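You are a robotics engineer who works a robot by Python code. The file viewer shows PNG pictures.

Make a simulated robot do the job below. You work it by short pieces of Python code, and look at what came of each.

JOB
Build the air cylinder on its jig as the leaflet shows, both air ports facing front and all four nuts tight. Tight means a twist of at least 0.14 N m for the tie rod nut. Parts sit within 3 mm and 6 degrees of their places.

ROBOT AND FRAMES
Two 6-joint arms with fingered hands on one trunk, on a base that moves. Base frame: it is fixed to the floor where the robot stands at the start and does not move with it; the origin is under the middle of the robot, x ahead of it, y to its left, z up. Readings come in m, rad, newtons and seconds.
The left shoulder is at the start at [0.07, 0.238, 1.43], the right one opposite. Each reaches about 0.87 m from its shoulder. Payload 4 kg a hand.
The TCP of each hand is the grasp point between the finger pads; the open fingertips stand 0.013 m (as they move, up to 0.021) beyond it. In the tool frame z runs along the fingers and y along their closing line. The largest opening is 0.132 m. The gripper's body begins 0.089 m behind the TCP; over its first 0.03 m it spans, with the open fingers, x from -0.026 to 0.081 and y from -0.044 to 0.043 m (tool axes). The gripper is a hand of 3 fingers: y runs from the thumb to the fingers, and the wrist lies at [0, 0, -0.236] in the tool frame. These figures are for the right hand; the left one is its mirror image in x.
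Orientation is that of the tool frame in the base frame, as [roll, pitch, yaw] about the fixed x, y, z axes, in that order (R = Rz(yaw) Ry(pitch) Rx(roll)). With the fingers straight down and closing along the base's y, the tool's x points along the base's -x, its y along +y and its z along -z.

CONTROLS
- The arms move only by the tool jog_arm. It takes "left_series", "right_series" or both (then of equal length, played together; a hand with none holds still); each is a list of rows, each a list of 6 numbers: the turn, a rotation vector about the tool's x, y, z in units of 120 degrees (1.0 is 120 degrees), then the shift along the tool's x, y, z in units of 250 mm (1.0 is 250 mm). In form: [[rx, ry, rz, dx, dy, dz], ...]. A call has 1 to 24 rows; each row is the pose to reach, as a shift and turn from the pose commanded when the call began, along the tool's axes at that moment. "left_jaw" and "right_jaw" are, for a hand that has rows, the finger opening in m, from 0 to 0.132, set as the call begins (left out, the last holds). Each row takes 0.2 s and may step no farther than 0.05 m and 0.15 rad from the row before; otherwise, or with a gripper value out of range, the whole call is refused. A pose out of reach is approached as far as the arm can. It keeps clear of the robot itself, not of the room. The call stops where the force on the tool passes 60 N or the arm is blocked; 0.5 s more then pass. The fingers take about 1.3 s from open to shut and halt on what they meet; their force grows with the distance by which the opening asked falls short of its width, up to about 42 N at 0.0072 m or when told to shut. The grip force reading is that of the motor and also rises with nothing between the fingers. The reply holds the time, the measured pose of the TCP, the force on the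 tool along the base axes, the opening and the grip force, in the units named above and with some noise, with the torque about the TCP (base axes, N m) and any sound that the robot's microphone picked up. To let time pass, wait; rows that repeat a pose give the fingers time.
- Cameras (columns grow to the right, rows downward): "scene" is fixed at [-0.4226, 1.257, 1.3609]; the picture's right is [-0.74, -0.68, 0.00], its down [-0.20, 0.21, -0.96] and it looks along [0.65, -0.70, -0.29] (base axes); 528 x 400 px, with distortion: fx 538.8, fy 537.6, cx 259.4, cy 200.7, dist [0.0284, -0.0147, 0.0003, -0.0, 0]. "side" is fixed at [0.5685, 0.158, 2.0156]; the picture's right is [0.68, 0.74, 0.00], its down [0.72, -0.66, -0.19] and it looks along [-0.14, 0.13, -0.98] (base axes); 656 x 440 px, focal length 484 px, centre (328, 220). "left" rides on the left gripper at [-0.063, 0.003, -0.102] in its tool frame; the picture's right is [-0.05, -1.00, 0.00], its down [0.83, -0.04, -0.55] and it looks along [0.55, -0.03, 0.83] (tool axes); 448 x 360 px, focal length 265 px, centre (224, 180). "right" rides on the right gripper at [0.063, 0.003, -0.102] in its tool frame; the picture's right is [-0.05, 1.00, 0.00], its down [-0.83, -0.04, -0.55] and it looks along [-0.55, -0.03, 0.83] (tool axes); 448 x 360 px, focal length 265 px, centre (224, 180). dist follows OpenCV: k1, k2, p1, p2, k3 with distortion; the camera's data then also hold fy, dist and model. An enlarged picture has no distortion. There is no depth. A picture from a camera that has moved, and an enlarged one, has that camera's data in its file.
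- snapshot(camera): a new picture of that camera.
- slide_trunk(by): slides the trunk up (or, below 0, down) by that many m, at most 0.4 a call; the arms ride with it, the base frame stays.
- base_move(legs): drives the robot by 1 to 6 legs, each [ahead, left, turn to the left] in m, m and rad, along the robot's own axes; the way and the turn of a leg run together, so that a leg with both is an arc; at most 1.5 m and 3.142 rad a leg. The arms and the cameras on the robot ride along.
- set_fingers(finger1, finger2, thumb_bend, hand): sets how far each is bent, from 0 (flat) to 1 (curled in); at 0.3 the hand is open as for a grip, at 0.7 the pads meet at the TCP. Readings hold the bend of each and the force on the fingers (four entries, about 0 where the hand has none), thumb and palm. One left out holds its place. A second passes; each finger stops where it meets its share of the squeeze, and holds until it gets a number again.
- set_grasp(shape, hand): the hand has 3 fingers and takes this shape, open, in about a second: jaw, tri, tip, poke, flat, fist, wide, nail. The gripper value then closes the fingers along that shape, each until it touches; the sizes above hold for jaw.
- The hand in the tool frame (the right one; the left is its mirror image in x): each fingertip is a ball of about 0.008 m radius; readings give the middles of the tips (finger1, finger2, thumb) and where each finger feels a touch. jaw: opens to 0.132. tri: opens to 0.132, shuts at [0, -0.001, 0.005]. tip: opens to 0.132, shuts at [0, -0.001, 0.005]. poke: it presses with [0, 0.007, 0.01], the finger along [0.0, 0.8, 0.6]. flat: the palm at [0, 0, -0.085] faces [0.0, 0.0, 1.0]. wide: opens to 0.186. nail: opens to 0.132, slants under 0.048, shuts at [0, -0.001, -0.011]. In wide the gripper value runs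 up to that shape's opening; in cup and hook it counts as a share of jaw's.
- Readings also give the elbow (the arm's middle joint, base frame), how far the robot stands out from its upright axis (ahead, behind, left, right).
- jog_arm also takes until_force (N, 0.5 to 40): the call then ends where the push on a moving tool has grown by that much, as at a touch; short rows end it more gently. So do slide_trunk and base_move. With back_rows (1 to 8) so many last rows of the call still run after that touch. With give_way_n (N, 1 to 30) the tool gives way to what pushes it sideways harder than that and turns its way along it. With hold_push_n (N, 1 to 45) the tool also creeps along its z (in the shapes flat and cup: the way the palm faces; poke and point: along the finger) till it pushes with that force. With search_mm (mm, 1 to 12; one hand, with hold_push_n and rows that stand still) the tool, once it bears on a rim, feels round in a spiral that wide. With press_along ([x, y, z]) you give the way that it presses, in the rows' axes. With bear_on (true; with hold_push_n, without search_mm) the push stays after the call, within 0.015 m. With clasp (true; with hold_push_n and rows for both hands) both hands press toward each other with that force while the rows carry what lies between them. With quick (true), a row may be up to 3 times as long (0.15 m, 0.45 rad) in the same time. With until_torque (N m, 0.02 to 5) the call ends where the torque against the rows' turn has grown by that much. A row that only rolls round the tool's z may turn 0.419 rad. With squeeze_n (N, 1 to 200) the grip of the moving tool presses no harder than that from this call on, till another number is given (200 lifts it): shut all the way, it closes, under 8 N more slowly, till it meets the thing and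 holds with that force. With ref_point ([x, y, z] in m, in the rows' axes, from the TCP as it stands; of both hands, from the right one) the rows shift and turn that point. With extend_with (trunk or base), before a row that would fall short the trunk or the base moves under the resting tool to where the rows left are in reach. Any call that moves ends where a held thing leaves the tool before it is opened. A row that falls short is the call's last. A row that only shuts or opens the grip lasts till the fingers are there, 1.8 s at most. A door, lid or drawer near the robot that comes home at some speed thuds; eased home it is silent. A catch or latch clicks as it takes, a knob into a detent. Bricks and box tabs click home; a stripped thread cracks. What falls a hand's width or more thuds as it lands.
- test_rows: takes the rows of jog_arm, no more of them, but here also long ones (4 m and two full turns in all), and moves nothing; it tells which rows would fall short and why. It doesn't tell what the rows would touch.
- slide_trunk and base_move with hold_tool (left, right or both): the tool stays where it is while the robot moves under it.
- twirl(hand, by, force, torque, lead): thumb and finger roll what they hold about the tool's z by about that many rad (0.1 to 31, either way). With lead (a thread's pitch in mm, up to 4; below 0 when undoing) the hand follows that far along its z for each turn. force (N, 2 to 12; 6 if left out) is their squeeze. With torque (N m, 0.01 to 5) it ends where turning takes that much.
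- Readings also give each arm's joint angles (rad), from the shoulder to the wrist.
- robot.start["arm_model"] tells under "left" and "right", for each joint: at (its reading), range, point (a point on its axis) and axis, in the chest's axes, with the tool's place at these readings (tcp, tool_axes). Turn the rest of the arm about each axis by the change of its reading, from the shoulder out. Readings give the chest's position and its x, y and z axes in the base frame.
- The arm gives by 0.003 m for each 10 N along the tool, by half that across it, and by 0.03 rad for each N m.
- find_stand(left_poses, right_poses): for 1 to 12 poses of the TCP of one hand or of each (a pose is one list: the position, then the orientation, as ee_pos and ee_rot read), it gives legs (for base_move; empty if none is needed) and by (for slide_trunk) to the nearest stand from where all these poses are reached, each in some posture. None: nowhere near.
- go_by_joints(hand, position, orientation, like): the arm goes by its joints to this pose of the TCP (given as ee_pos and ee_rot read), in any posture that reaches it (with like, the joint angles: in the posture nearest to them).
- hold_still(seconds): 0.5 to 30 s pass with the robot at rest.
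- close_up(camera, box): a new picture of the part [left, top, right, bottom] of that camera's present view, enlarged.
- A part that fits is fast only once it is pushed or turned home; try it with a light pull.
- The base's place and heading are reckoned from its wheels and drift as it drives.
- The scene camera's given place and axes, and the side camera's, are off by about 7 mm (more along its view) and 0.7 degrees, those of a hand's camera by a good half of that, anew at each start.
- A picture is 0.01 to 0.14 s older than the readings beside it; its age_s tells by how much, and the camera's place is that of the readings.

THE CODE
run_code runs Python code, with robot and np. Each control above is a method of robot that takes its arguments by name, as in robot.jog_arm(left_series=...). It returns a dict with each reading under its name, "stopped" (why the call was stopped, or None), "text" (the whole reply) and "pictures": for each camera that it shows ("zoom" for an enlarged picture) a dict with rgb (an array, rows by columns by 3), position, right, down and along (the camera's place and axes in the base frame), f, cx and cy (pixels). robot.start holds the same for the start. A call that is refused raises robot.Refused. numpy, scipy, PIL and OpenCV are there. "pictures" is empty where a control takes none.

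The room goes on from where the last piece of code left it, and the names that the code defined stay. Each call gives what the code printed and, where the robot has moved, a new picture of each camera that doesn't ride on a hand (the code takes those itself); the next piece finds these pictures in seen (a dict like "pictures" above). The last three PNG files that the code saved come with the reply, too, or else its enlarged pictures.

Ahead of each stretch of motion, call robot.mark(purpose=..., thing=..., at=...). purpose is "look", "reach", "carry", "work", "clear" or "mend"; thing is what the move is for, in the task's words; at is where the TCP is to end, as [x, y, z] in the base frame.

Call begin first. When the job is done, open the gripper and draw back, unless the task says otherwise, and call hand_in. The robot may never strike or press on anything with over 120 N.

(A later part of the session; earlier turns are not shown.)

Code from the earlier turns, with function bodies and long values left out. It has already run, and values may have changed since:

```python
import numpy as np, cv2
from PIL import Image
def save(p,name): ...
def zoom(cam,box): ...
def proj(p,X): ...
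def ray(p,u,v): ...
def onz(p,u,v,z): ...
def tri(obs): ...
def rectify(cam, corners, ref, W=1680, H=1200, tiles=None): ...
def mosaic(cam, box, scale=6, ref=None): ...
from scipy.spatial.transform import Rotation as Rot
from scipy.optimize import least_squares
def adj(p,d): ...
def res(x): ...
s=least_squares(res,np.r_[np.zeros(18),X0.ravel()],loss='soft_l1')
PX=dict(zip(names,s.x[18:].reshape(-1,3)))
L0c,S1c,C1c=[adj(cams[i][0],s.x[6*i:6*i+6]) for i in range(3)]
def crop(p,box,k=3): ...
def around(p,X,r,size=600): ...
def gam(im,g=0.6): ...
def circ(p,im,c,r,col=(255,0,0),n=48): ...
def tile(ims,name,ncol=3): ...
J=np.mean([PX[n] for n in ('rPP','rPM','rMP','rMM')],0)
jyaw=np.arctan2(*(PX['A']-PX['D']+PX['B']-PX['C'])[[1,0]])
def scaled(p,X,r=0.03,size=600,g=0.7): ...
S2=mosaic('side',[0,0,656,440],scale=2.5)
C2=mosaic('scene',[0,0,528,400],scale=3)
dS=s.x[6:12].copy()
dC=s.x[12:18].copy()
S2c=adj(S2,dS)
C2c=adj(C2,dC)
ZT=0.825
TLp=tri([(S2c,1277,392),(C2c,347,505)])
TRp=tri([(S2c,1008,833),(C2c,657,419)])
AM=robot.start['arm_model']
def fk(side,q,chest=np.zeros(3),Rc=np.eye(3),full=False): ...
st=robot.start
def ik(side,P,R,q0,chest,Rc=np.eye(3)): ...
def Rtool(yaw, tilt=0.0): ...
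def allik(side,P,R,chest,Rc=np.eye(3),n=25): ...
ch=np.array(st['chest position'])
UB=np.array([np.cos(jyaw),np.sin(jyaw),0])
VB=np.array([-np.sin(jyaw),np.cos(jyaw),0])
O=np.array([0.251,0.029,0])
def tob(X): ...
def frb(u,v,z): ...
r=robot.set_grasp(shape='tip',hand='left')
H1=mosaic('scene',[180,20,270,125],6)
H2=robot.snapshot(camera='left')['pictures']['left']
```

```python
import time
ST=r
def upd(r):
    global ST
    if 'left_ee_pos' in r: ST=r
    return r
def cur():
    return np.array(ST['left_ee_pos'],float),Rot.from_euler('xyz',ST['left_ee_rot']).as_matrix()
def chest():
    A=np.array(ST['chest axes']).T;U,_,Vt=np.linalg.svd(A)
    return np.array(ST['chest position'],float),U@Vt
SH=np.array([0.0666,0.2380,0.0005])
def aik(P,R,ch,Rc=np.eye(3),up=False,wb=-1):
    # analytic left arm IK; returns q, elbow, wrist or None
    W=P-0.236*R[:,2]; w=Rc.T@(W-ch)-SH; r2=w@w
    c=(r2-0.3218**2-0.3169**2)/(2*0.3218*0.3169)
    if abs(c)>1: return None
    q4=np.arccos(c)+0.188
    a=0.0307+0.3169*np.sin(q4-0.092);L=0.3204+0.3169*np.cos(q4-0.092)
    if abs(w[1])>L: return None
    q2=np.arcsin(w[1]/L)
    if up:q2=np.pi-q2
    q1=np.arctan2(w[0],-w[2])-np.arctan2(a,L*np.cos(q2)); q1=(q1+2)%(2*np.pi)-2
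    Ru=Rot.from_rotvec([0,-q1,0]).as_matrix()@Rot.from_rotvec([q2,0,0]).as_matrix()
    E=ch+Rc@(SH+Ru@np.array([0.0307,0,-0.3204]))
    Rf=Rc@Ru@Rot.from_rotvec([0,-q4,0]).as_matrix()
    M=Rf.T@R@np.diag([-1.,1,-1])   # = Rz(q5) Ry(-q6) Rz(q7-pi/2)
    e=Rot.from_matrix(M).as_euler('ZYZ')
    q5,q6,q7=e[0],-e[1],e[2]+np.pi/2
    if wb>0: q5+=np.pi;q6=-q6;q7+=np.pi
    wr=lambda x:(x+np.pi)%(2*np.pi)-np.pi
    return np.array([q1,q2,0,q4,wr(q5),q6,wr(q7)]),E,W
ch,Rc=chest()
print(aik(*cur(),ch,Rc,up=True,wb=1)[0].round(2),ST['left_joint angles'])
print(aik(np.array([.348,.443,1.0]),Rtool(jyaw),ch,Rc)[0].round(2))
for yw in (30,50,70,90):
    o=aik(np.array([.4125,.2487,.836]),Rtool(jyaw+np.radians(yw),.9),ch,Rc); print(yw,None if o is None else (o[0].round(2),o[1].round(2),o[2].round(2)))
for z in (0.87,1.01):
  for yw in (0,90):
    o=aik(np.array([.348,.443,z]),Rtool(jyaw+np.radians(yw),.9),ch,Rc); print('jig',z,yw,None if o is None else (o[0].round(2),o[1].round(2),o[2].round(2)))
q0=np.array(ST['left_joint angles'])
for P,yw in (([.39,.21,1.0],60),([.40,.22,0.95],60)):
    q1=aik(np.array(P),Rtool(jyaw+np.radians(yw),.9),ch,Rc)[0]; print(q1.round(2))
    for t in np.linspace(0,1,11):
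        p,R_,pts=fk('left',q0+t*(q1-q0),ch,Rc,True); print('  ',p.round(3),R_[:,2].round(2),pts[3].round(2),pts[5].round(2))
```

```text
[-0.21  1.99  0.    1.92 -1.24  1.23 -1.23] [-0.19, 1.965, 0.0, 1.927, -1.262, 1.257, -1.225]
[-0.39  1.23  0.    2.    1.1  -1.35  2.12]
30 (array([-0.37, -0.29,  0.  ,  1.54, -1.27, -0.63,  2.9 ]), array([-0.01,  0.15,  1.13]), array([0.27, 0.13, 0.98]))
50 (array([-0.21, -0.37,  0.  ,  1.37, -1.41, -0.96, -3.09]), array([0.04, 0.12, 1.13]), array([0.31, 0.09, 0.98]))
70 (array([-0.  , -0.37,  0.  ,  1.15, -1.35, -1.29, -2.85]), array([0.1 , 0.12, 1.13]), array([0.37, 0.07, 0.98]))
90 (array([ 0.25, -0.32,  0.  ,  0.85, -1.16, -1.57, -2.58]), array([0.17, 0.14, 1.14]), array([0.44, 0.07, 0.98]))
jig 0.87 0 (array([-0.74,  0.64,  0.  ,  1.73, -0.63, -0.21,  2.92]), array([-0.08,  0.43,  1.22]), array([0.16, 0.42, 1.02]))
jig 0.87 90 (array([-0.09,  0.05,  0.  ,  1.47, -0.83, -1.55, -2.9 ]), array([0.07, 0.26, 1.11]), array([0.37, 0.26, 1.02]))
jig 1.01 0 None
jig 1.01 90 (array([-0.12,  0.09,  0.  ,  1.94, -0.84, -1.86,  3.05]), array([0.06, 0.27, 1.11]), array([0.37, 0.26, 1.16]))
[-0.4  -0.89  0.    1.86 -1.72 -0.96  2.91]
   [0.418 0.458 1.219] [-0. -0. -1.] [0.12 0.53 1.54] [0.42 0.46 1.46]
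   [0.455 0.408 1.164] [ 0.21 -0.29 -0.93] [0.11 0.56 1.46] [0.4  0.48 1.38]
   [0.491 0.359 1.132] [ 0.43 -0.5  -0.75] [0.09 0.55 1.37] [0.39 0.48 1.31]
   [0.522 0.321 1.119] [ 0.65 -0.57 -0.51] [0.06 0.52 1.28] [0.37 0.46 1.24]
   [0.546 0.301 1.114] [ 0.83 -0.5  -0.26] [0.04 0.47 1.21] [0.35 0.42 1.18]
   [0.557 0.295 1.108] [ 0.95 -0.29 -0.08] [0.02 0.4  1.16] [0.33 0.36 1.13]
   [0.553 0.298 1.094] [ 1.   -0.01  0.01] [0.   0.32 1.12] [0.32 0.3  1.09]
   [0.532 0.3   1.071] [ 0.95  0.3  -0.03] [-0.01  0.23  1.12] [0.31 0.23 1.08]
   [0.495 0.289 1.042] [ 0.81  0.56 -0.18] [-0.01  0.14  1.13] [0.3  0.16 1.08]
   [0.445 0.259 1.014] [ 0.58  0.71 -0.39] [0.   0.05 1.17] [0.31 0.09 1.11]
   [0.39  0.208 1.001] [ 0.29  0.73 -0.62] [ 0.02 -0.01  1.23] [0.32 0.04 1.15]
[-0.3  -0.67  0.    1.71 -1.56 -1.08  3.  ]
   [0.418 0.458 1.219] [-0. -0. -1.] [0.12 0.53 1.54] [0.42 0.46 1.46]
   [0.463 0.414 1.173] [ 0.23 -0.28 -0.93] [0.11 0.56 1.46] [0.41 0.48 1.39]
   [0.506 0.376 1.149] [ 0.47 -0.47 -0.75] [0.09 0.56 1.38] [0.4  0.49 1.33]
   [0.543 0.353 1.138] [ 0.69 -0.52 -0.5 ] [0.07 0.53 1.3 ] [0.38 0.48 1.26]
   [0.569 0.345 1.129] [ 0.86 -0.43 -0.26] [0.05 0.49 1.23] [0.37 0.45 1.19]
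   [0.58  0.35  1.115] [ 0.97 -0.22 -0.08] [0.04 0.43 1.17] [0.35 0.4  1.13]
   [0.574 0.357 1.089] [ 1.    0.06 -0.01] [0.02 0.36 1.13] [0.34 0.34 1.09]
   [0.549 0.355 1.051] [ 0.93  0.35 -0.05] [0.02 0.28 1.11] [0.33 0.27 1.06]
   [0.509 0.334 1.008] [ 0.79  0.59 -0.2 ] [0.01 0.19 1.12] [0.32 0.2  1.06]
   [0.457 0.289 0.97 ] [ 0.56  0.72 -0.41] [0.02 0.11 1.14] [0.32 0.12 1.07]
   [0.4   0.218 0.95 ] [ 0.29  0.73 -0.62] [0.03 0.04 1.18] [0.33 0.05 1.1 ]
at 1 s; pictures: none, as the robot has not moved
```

```python
TH=np.radians(38)
def Rb(dirdeg,th=TH): return Rtool(jyaw+np.radians(dirdeg+180),-th)   # fingers point toward dirdeg (bench frame), camera underneath
def show(o): return None if o is None else (o[0].round(2),o[1].round(2),o[2].round(2))
for yw in (10,30,50,70,90):
    print(yw,show(aik(np.array([.4125,.2487,.836]),Rb(yw),ch,Rc)),show(aik(np.array([.4125,.2487,.89]),Rb(yw),ch,Rc))[0])
for z in (0.87,0.94,1.01):
  for yw in (90,):
    print('jig',z,yw,show(aik(np.array([.348,.443,z]),Rb(yw),ch,Rc)))
for P,yw in (([.40,.30,1.02],60),([.40,.29,0.98],60),([.41,.30,1.0],80)):
    q1=aik(np.array(P),Rb(yw),ch,Rc)[0]; print(q1.round(2))
    for t in np.linspace(0,1,11):
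        p,R_,pts=fk('left',q0+t*(q1-q0),ch,Rc,True); print('  ',p.round(3),R_[:,2].round(2),pts[3].round(2),pts[5].round(2))
```

```text
10 (array([-0.4 , -0.12,  0.  ,  1.74, -0.39, -0.71, -1.12]), array([-0.03,  0.2 ,  1.12]), array([0.27, 0.2 , 1.02])) [-0.44 -0.15  0.    1.94 -0.35 -0.86 -1.22]
30 (array([-0.33, -0.25,  0.  ,  1.66, -0.76, -0.84, -0.68]), array([-0.  ,  0.16,  1.13]), array([0.3 , 0.16, 1.02])) [-0.37 -0.32  0.    1.86 -0.72 -0.94 -0.84]
50 (array([-0.21, -0.32,  0.  ,  1.54, -0.98, -1.05, -0.29]), array([0.04, 0.14, 1.13]), array([0.34, 0.13, 1.02])) [-0.26 -0.39  0.    1.74 -0.97 -1.12 -0.45]
70 (array([-0.05, -0.33,  0.  ,  1.37, -1.03, -1.29,  0.04]), array([0.08, 0.14, 1.12]), array([0.38, 0.11, 1.02])) [-0.1  -0.39  0.    1.58 -1.06 -1.37 -0.11]
90 (array([ 0.12, -0.29,  0.  ,  1.18, -0.94, -1.52,  0.35]), array([0.14, 0.15, 1.13]), array([0.43, 0.1 , 1.02])) [ 0.07 -0.34  0.    1.41 -0.99 -1.62  0.21]
jig 0.87 90 (array([-0.14,  0.18,  0.  ,  1.62, -0.48, -1.59,  0.17]), array([0.06, 0.3 , 1.11]), array([0.37, 0.3 , 1.06]))
jig 0.94 90 (array([-0.15,  0.23,  0.  ,  1.86, -0.43, -1.79,  0.09]), array([0.05, 0.31, 1.12]), array([0.37, 0.3 , 1.13]))
jig 1.01 90 (array([-0.12,  0.3 ,  0.  ,  2.04, -0.39, -2.  ,  0.01]), array([0.06, 0.33, 1.12]), array([0.37, 0.3 , 1.2 ]))
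[-0.2  -0.43  0.    2.13 -0.97 -1.47 -0.67]
   [0.418 0.458 1.219] [-0. -0. -1.] [0.12 0.53 1.54] [0.42 0.46 1.46]
   [0.463 0.389 1.186] [ 0.24 -0.33 -0.91] [0.11 0.55 1.47] [0.41 0.47 1.4 ]
   [0.509 0.332 1.189] [ 0.49 -0.56 -0.67] [0.09 0.56 1.4 ] [0.39 0.46 1.35]
   [0.549 0.302 1.214] [ 0.71 -0.61 -0.35] [0.08 0.54 1.32] [0.38 0.45 1.3 ]
   [0.577 0.305 1.244] [ 0.87 -0.49 -0.04] [0.07 0.51 1.26] [0.37 0.42 1.25]
   [0.589 0.334 1.258] [ 0.96 -0.21  0.17] [0.06 0.46 1.2 ] [0.36 0.38 1.22]
   [0.582 0.374 1.246] [0.97 0.14 0.22] [0.05 0.4  1.15] [0.35 0.34 1.19]
   [0.556 0.406 1.203] [0.88 0.47 0.09] [0.04 0.33 1.12] [0.35 0.29 1.18]
   [0.513 0.41  1.139] [ 0.71  0.69 -0.17] [0.04 0.25 1.11] [0.35 0.25 1.18]
   [0.459 0.374 1.071] [ 0.48  0.72 -0.49] [0.04 0.18 1.11] [0.34 0.2  1.19]
   [0.4   0.298 1.02 ] [ 0.23  0.57 -0.79] [0.04 0.11 1.14] [0.35 0.16 1.21]
[-0.23 -0.41  0.    2.02 -0.97 -1.39 -0.56]
   [0.418 0.458 1.219] [-0. -0. -1.] [0.12 0.53 1.54] [0.42 0.46 1.46]
   [0.463 0.394 1.185] [ 0.24 -0.33 -0.91] [0.11 0.55 1.47] [0.41 0.47 1.4 ]
   [0.509 0.341 1.183] [ 0.48 -0.54 -0.69] [0.09 0.56 1.4 ] [0.39 0.47 1.34]
   [0.549 0.315 1.201] [ 0.7  -0.6  -0.38] [0.08 0.54 1.32] [0.38 0.46 1.29]
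   [0.578 0.318 1.221] [ 0.87 -0.48 -0.09] [0.07 0.51 1.26] [0.37 0.43 1.24]
   [0.592 0.345 1.227] [ 0.97 -0.21  0.1 ] [0.05 0.46 1.2 ] [0.36 0.4  1.2 ]
   [0.586 0.381 1.208] [0.98 0.12 0.15] [0.04 0.4  1.15] [0.35 0.35 1.17]
   [0.56  0.407 1.161] [0.9  0.44 0.03] [0.03 0.33 1.12] [0.35 0.3  1.15]
   [0.517 0.406 1.097] [ 0.73  0.65 -0.21] [0.03 0.26 1.11] [0.34 0.25 1.15]
   [0.461 0.367 1.03 ] [ 0.5   0.7  -0.51] [0.03 0.18 1.11] [0.34 0.2  1.15]
   [0.4   0.288 0.98 ] [ 0.23  0.57 -0.79] [0.03 0.11 1.14] [0.35 0.15 1.17]
[-0.02 -0.34  0.    1.89 -1.02 -1.7  -0.28]
   [0.418 0.458 1.219] [-0. -0. -1.] [0.12 0.53 1.54] [0.42 0.46 1.46]
   [0.478 0.399 1.197] [ 0.29 -0.32 -0.9 ] [0.11 0.55 1.48] [0.41 0.47 1.41]
   [0.536 0.358 1.209] [ 0.57 -0.51 -0.64] [0.1  0.56 1.4 ] [0.4  0.48 1.36]
   [0.583 0.346 1.24 ] [ 0.8  -0.52 -0.3 ] [0.09 0.54 1.33] [0.39 0.47 1.31]
   [0.612 0.367 1.268] [ 0.94 -0.34  0.01] [0.08 0.51 1.26] [0.39 0.45 1.27]
   [0.62  0.408 1.275] [ 0.98 -0.03  0.21] [0.08 0.47 1.21] [0.39 0.42 1.23]
   [0.605 0.45  1.249] [0.92 0.33 0.23] [0.08 0.41 1.16] [0.39 0.37 1.19]
   [0.572 0.473 1.192] [0.77 0.64 0.08] [0.08 0.35 1.13] [0.39 0.32 1.17]
   [0.525 0.459 1.117] [ 0.55  0.81 -0.2 ] [0.08 0.28 1.11] [0.4  0.27 1.16]
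   [0.469 0.399 1.045] [ 0.29  0.8  -0.52] [0.09 0.2  1.11] [0.4  0.21 1.17]
   [0.41  0.299 1.   ] [ 0.02  0.62 -0.79] [0.09 0.13 1.13] [0.4  0.15 1.19]
at 1 s; pictures: none, as the robot has not moved
```

```python
from scipy.spatial.transform import Slerp
from scipy.ndimage import gaussian_filter1d
def path(wps,speed=0.8,round_=0.35,start=None,nmin=2,ease=1.5):
    P0,R0=start if start is not None else cur()
    Ps=[P0]+[np.array(w[0],float) for w in wps];Rs=[R0]+[w[1] for w in wps]
    Rs=Rot.from_matrix(np.array(Rs))
    seg=[max(np.linalg.norm(Ps[i+1]-Ps[i])/0.048,(Rs[i].inv()*Rs[i+1]).magnitude()/0.144,1e-3) for i in range(len(wps))]
    S=np.r_[0,np.cumsum(seg)];n=400;t=np.linspace(0,S[-1],n)
    Pd=np.stack([np.interp(t,S,np.array(Ps)[:,k]) for k in range(3)],1)
    Qd=Slerp(S,Rs)(np.clip(t,0,S[-1])).as_quat()
    for i in range(1,n):
        if Qd[i]@Qd[i-1]<0:Qd[i]*=-1
    D=np.c_[Pd,Qd]
    if len(wps)>1 and round_>0:
        Dx=np.r_[2*D[0]-D[:0:-1],D,2*D[-1]-D[-2::-1]]
        D=gaussian_filter1d(Dx,min(round_/S[-1]*n,n/5),axis=0)[n-1:2*n-1]
    N=max(nmin,int(np.ceil(S[-1]/speed+ease)))
    k=np.arange(N)+0.5;v=np.minimum(1,np.minimum(k,N-k)/ease) if ease>0 else np.ones(N)
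    tt=np.cumsum(v)/v.sum()*S[-1]
    out=[]
    for x in tt:
        d=np.array([np.interp(x,t,D[:,j]) for j in range(7)])
        out.append((d[:3],Rot.from_quat(d[3:]).as_matrix()))
    out[-1]=(Ps[-1],Rs[-1].as_matrix())
    return out
def torows(poses,ref=None):
    P0,R0=ref if ref is not None else cur()
    return [[float(x) for x in np.r_[Rot.from_matrix(R0.T@R).as_rotvec()/np.radians(120),R0.T@(P-P0)/0.25]] for P,R in poses]
LIM=np.array(AM['left']['range'])
def check(poses,verbose=False):
    ch,Rc=chest();qs=[]
    for P,R in poses:
        o=aik(P,R,ch,Rc)
        if o is None: print('  unreachable',P.round(3));return False
        qs.append(o[0])
    qs=np.array(qs)
    if verbose: print(qs.round(2))
    ok=bool(((qs>=LIM[:,0]-1e-6)&(qs<=LIM[:,1]+1e-6)).all()) and (len(qs)<2 or np.abs(np.diff(qs,axis=0)).max()<1.0)
    if not ok or verbose: print('  qmin',qs.min(0).round(2),'qmax',qs.max(0).round(2))
    return ok
def brief(r=None):
    r=r or ST
    print('t',r['clock'],'stop',r['stopped'],'pos',r['left_ee_pos'],'rot',r['left_ee_rot'],'F',r['left_force'],'T',r['left_ft_torque'],'open',r['left_opening'],'grip',r['left_grasp_force'])
    print('   ff',r['left_finger forces'],'tips',r['left_fingertips'],'q',r['left_joint angles'],'chest',r['chest position'])
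    ex=[l for l in r['text'].split('\n') if not l.startswith(('left_','right_','clock','trunk travel','robot x','stands out','chest '))]
    if ex: print('   >>',' | '.join(ex))
def go(wps,jaw=None,speed=0.8,round_=0.35,nmin=2,ease=1.5,hold=0,force=False,**kw):
    poses=path(wps,speed,round_,nmin=nmin,ease=ease)
    poses+= [poses[-1]]*hold
    if not check(poses) and not force: raise RuntimeError('path not feasible')
    ref=cur()
    while poses:
        k=len(poses) if len(poses)<=24 else (len(poses)+1)//2 if len(poses)<=48 else 24
        part,poses=poses[:k],poses[k:]
        a=dict(left_series=torows(part,ref),**kw)
        if jaw is not None: a['left_jaw']=float(jaw)
        r=upd(robot.jog_arm(**a)); ref=part[-1]
        if r['stopped']: break
    brief(r); return r
def eul(R): return [float(x) for x in Rot.from_matrix(R).as_euler('xyz')]
P1=np.array([.41,.305,1.0]);R1=Rb(66)
q1=aik(P1,R1,ch,Rc)[0];print(q1.round(2))
robot.mark(purpose='reach',thing='orange bumper',at=[0.4125,0.2487,0.836])
r=upd(robot.go_by_joints(hand='left',position=list(map(float,P1)),orientation=eul(R1),like=[float(x) for x in q1]));brief()
```

```text
[-0.13 -0.35  0.    2.01 -0.96 -1.54 -0.5 ]
Traceback (most recent call last):
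  File "code14", line 65, in <module>
    r=upd(robot.go_by_joints(hand='left',position=list(map(float,P1)),orientation=eul(R1),like=[float(x) for x in q1]));brief()
          ~~~~~~~~~~~~~~~~~~^^^^^^^^^^^^^^^^^^^^^^^^^^^^^^^^^^^^^^^^^^^^^^^^^^^^^^^^^^^^^^^^^^^^^^^^^^^^^^^^^^^^^^^^^^
Refused: it found no way there; nothing moved
at 1 s; pictures: scene, side
```

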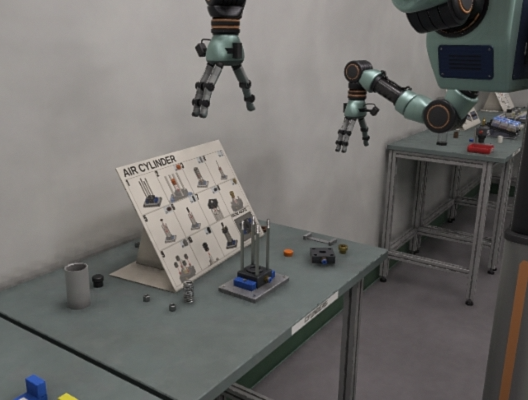

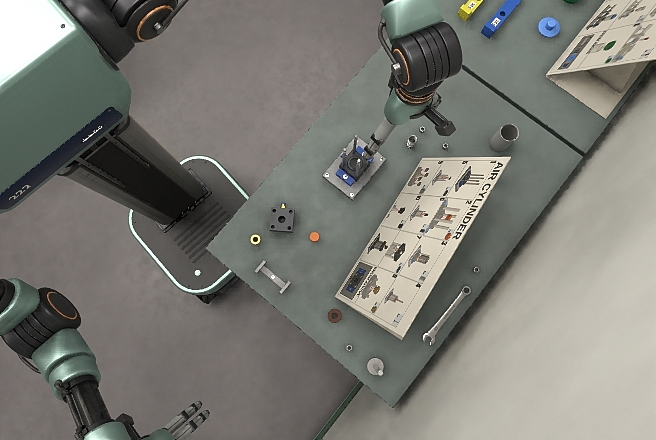

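```python
def test(wps):
    r=robot.test_rows(left_series=torows(wps)); print(r['text'])
def dev(P,R,q0=None):
    q0=np.array(ST['left_joint angles']);P0=cur()[0]
    o=aik(P,R,*chest())
    if o is None: return None
    q1=o[0];ps=np.array([fk('left',q0+t*(q1-q0),*chest())[0] for t in np.linspace(0,1,21)])
    e=(P-P0)/np.linalg.norm(P-P0);tt=np.clip((ps-P0)@e,0,np.linalg.norm(P-P0))
    return q1.round(2),np.linalg.norm(ps-P0-tt[:,None]*e,axis=1).max().round(3),ps[:,0].max().round(3),ps[:,2].min().round(3)
test([(P1,R1)])
test([(np.array([.4125,.2487,.836]),Rb(66))])
test([(np.array([.4125,.2487,.836]),Rb(30))])
for P,yw in (([.41,.305,1.0],66),([.41,.305,1.0],30),([.41,.305,1.0],0),([.42,.30,.95],30),([.42,.30,.95],0),([.45,.32,1.0],20),([.43,.36,1.05],20)):
    print(P,yw,dev(np.array(P),Rb(yw)))
```

```text
left hand would fall short: row 1 (row 1: joint 2 at its end (1 is at the shoulder); short by 0.178 m and 1.274 rad; no clear posture reaches the last pose from here; it does with the base -0.071 m ahead and -0.071 to the left; it does with the tool turned by [-0.209, -0.087, -0.122] rad about the base axes; with extend_with the robot looks for a place from which the rows are in reach)
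left fingertips at the last pose, as now bent (base frame): [[0.478, 0.278, 0.991], [0.483, 0.297, 1.006], [0.337, 0.328, 0.999]]
left hand would fall short: row 1 (row 1: joint 2 at its end (1 is at the shoulder); short by 0.313 m and 1.396 rad; no clear posture reaches the last pose from here; it does with the base -0.071 m ahead and -0.071 to the left; it does with the tool turned by [-0.436, -0.175, -0.227] rad about the base axes; with extend_with the robot looks for a place from which the rows are in reach)
left fingertips at the last pose, as now bent (base frame): [[0.481, 0.222, 0.827], [0.486, 0.24, 0.842], [0.34, 0.272, 0.835]]
left hand would fall short: row 1 (row 1: joint 2 at its end (1 is at the shoulder); short by 0.313 m and 1.815 rad; no clear posture reaches the last pose from here; it does with the base -0.071 m ahead and -0.071 to the left; it does with the tool turned by [-0.157, -0.122, -0.157] rad about the base axes; with extend_with the robot looks for a place from which the rows are in reach)
left fingertips at the last pose, as now bent (base frame): [[0.452, 0.186, 0.827], [0.467, 0.198, 0.842], [0.367, 0.309, 0.835]]
[0.41, 0.305, 1.0] 66 (array([-0.13, -0.35,  0.  ,  2.01, -0.96, -1.54, -0.5 ]), np.float64(0.214), np.float64(0.604), np.float64(1.0))
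[0.41, 0.305, 1.0] 30 (array([-0.36, -0.16,  0.  ,  2.24, -0.51, -1.3 , -1.01]), np.float64(0.207), np.float64(0.568), np.float64(1.0))
[0.41, 0.305, 1.0] 0 (array([-0.48,  0.35,  0.  ,  2.3 ,  0.07, -1.16, -1.17]), np.float64(0.201), np.float64(0.553), np.float64(1.0))
[0.42, 0.3, 0.95] 30 (array([-0.35, -0.15,  0.  ,  2.07, -0.53, -1.16, -0.92]), np.float64(0.192), np.float64(0.575), np.float64(0.95))
[0.42, 0.3, 0.95] 0 (array([-0.45,  0.23,  0.  ,  2.13,  0.02, -1.03, -1.26]), np.float64(0.188), np.float64(0.561), np.float64(0.95))
[0.45, 0.32, 1.0] 20 (array([-0.27,  0.07,  0.  ,  2.17, -0.25, -1.32, -1.05]), np.float64(0.21), np.float64(0.586), np.float64(1.0))
[0.43, 0.36, 1.05] 20 (array([-0.31,  0.44,  0.  ,  2.33, -0.02, -1.47, -0.83]), np.float64(0.228), np.float64(0.58), np.float64(1.051))
at 1 s; pictures: scene, side
```

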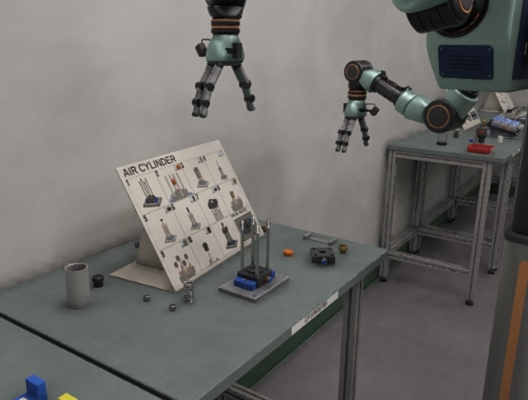

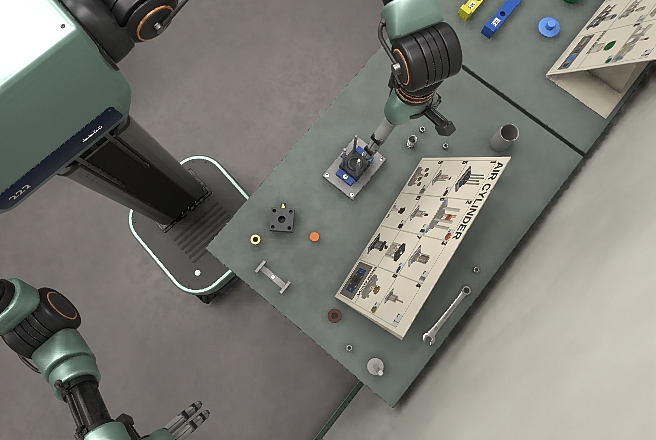

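```python
LQ=np.array([PX['BL'],PX['BR'],TRp[0],TLp[0]])
def dleaf(X):
    a=LQ[0];e1=LQ[1]-a;e2=LQ[3]-a
    s1=np.clip((X-a)@e1/(e1@e1),0,1);s2=np.clip((X-a)@e2/(e2@e2),0,1)
    return np.linalg.norm(X-a-s1[:,None]*e1-s2[:,None]*e2,axis=1)
def handpts(op=0.132):
    y=op/2+0.008;k=0.036+0.3*op/2
    pts=[];
    for sx,sy in ((0.012,1),(-0.012,1),(0,-1)):
        for t in np.linspace(0,1,4): pts.append([sx,sy*(y+(k-y)*t),0.005-0.045*t,0.010])
        pts.append([sx,sy*(k+0.03)/2,-0.063,0.01])
    pts+=[[0,0.018,-0.11,0.03],[0,-0.018,-0.11,0.03],[-0.063,0,-0.108,0.022],[0.035,0,-0.12,0.015],[0,0,-0.15,0.036],[0,0,-0.19,0.038],[0,0,-0.236,0.055]]
    return np.array(pts)
def clear(P,R,E=None,op=0.132,jigtop=0.984,T=None):
    h=handpts(op);X=h[:,:3]@R.T+P;rad=h[:,3]
    if E is not None:
        W=P-0.236*R[:,2];ts=np.linspace(0,1,12)[:,None]
        X=np.r_[X,W+(E-W)*ts];rad=np.r_[rad,np.linspace(0.045,0.055,12)]
    if T is not None: X=X@T[0].T+T[1]
    dj=np.hypot(np.maximum(np.linalg.norm(X[:,:2]-J[:2],axis=1)-0.033,0),np.maximum(X[:,2]-jigtop,0))
    return np.array([(dleaf(X)-rad).min(),(dj-rad).min(),(0.61-(X-O)@UB-rad).min(),(X[:,2]-ZT-rad).min()])
def jpath(P,R):
    q0=np.array(ST['left_joint angles']);q1=aik(P,R,*chest())[0];cs=[]
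    for t in np.linspace(0,1,31):
        p,R_,pts=fk('left',q0+t*(q1-q0),*chest(),True);cs.append(clear(p,R_,pts[3]))
    return np.min(cs,0).round(3)
for P,yw in (([.41,.26,.93],-30),([.41,.26,.95],-30),([.405,.255,.90],-30),([.41,.26,.93],-20),([.42,.30,.95],0)):
    print(P,yw,dev(np.array(P),Rb(yw)),jpath(np.array(P),Rb(yw)))
test([(np.array([.41,.26,.93]),Rb(-30))])
print(show(aik(np.array([.4125,.2487,.836]),Rb(-30),ch,Rc)))
```

```text
[0.41, 0.26, 0.93] -30 (array([-0.47,  0.38,  0.  ,  2.05,  0.5 , -0.9 , -1.84]), np.float64(0.182), np.float64(0.561), np.float64(0.93)) [0.072 0.026 0.222 0.084]
[0.41, 0.26, 0.95] -30 (array([-0.47,  0.42,  0.  ,  2.11,  0.5 , -0.94, -1.78]), np.float64(0.185), np.float64(0.559), np.float64(0.95)) [0.082 0.042 0.224 0.104]
[0.405, 0.255, 0.9] -30 (array([-0.47,  0.32,  0.  ,  1.96,  0.5 , -0.84, -1.92]), np.float64(0.175), np.float64(0.561), np.float64(0.9)) [0.061 0.008 0.221 0.054]
[0.41, 0.26, 0.93] -20 (array([-0.48,  0.27,  0.  ,  2.08,  0.3 , -0.92, -1.67]), np.float64(0.179), np.float64(0.555), np.float64(0.93)) [0.082 0.036 0.23  0.084]
[0.42, 0.3, 0.95] 0 (array([-0.45,  0.23,  0.  ,  2.13,  0.02, -1.03, -1.26]), np.float64(0.188), np.float64(0.561), np.float64(0.95)) [0.092 0.051 0.227 0.104]
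left hand would fall short: row 1 (row 1: the arm can't take that pose from this posture; short by 0.107 m and 0.873 rad; another posture of the arm reaches the last pose; with extend_with the robot looks for a place from which the rows are in reach)
left fingertips at the last pose, as now bent (base frame): [[0.375, 0.194, 0.921], [0.393, 0.187, 0.936], [0.439, 0.329, 0.929]]
(array([-0.39,  0.21,  0.  ,  1.72,  0.53, -0.72, -2.1 ]), array([-0.02,  0.31,  1.13]), array([0.28, 0.3 , 1.02]))
at 1 s; pictures: scene, side
```

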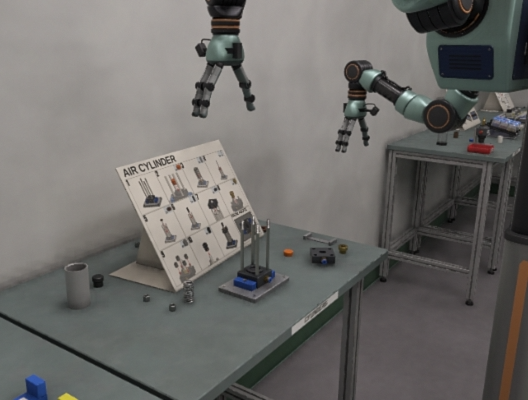

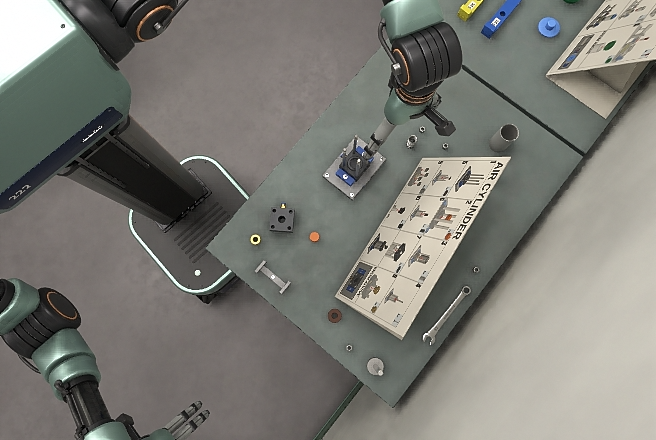

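```python
P1=np.array([.405,.255,.97]);R1=Rb(-22)
print(dev(P1,R1),jpath(P1,R1))
q1=aik(P1,R1,*chest())[0]
robot.mark(purpose='reach',thing='orange bumper',at=[0.4125,0.2487,0.836])
r=upd(robot.go_by_joints(hand='left',position=list(map(float,P1)),orientation=eul(R1),like=[float(x) for x in q1]));brief()
save(robot.snapshot(camera='left')['pictures']['left'],'a.png')
```

```text
(array([-0.5 ,  0.33,  0.  ,  2.21,  0.33, -1.02, -1.62]), np.float64(0.187), np.float64(0.55), np.float64(0.97)) [0.103 0.065 0.237 0.124]
t 5.9 stop None pos [0.4049, 0.2541, 0.9705] rot [3.141, -0.665, -0.244] F [0.4, 0.2, 0.0] T [-0.03, -0.02, 0.01] open 0.1317 grip 0.1
   ff [0.0, 0.0, 0.0, 0.0, 0.0, 0.0] tips [[-0.0115, 0.0738, 0.0055], [0.0116, 0.0742, 0.0043], [0.0, -0.0757, 0.004]] q [-0.506, 0.347, 0.0, 2.224, 0.33, -1.018, -1.611] chest [0.0022, 0.0013, 1.4266]
at 6 s; pictures: scene, side, a.png
```

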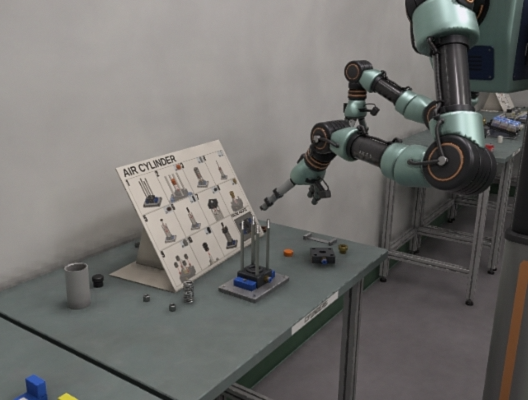

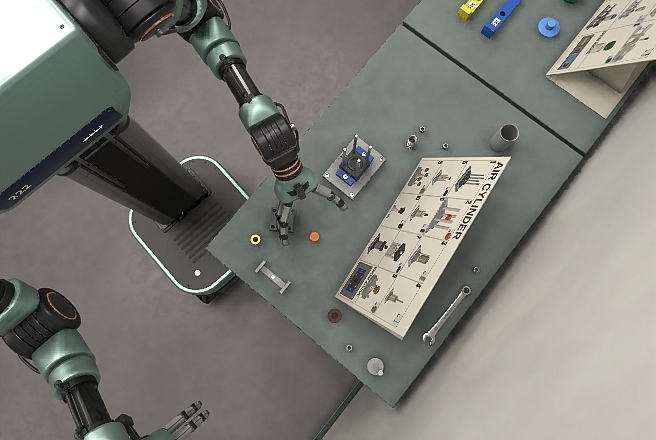

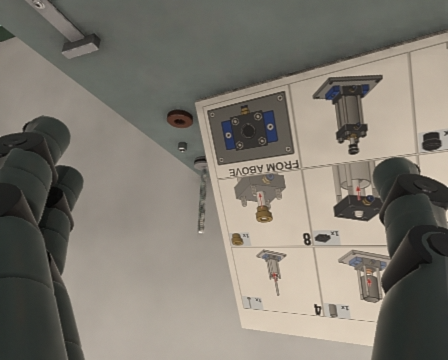

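```python
def cammat(p):
    M=np.stack([p['right'],p['down'],p['along']],1);U,_,Vt=np.linalg.svd(M);return U@Vt
def view(box=(0,0,448,360),scale=4,n=6):
    V=mosaic('left',list(box),scale)
    ps=[robot.snapshot(camera='left')['pictures']['left'] for _ in range(n)]
    V['position']=np.mean([p['position'] for p in ps],0)
    M=Rot.from_matrix([cammat(p) for p in ps]).mean().as_matrix()
    V['right'],V['down'],V['along']=M.T
    V['sd']=np.std([p['position'] for p in ps],0); V['st']=ST
    return V
V1=view(); print(V1['sd'],ST['clock']); save(V1,'a.png')
robot.mark(purpose='reach',thing='orange bumper',at=[0.4125,0.2487,0.836])
r=go([([.408,.250,.885],Rb(-30))],jaw=0.042,speed=0.4)
V2=view(); save(V2,'b.png')
c=proj(adj(seen['scene'],dC),cur()[0])
H1=adj(mosaic('scene',[c[0]-45,c[1]-70,c[0]+75,c[1]+40],6),dC)
c=proj(adj(seen['side'],dS),cur()[0])
H2=adj(mosaic('side',[c[0]-75,c[1]-70,c[0]+35,c[1]+40],6),dS)
tile([gam(H1['rgb'],0.8),gam(H2['rgb'],0.8)],'c.png')
```

```text
[0.00000000e+00 0.00000000e+00 2.22044605e-16] 5.9
t 7.6 stop None pos [0.4075, 0.2506, 0.8832] rot [3.139, -0.661, -0.375] F [0.4, -0.8, -0.8] T [0.01, -0.02, 0.01] open 0.0496 grip 15.3
   ff [0.1, 0.1, 0.0, 0.1, 0.1, 0.0] tips [[-0.0126, 0.0296, 0.0053], [0.0126, 0.0305, 0.0048], [0.0001, -0.0367, 0.0033]] q [-0.452, 0.279, 0.0, 1.916, 0.492, -0.824, -1.96] chest [0.0023, 0.0013, 1.4266]
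   >> left joints allow a turn about the tool's z of: [1.047, -4.887]
at 8 s; pictures: scene, side, a.png, b.png, c.png
```

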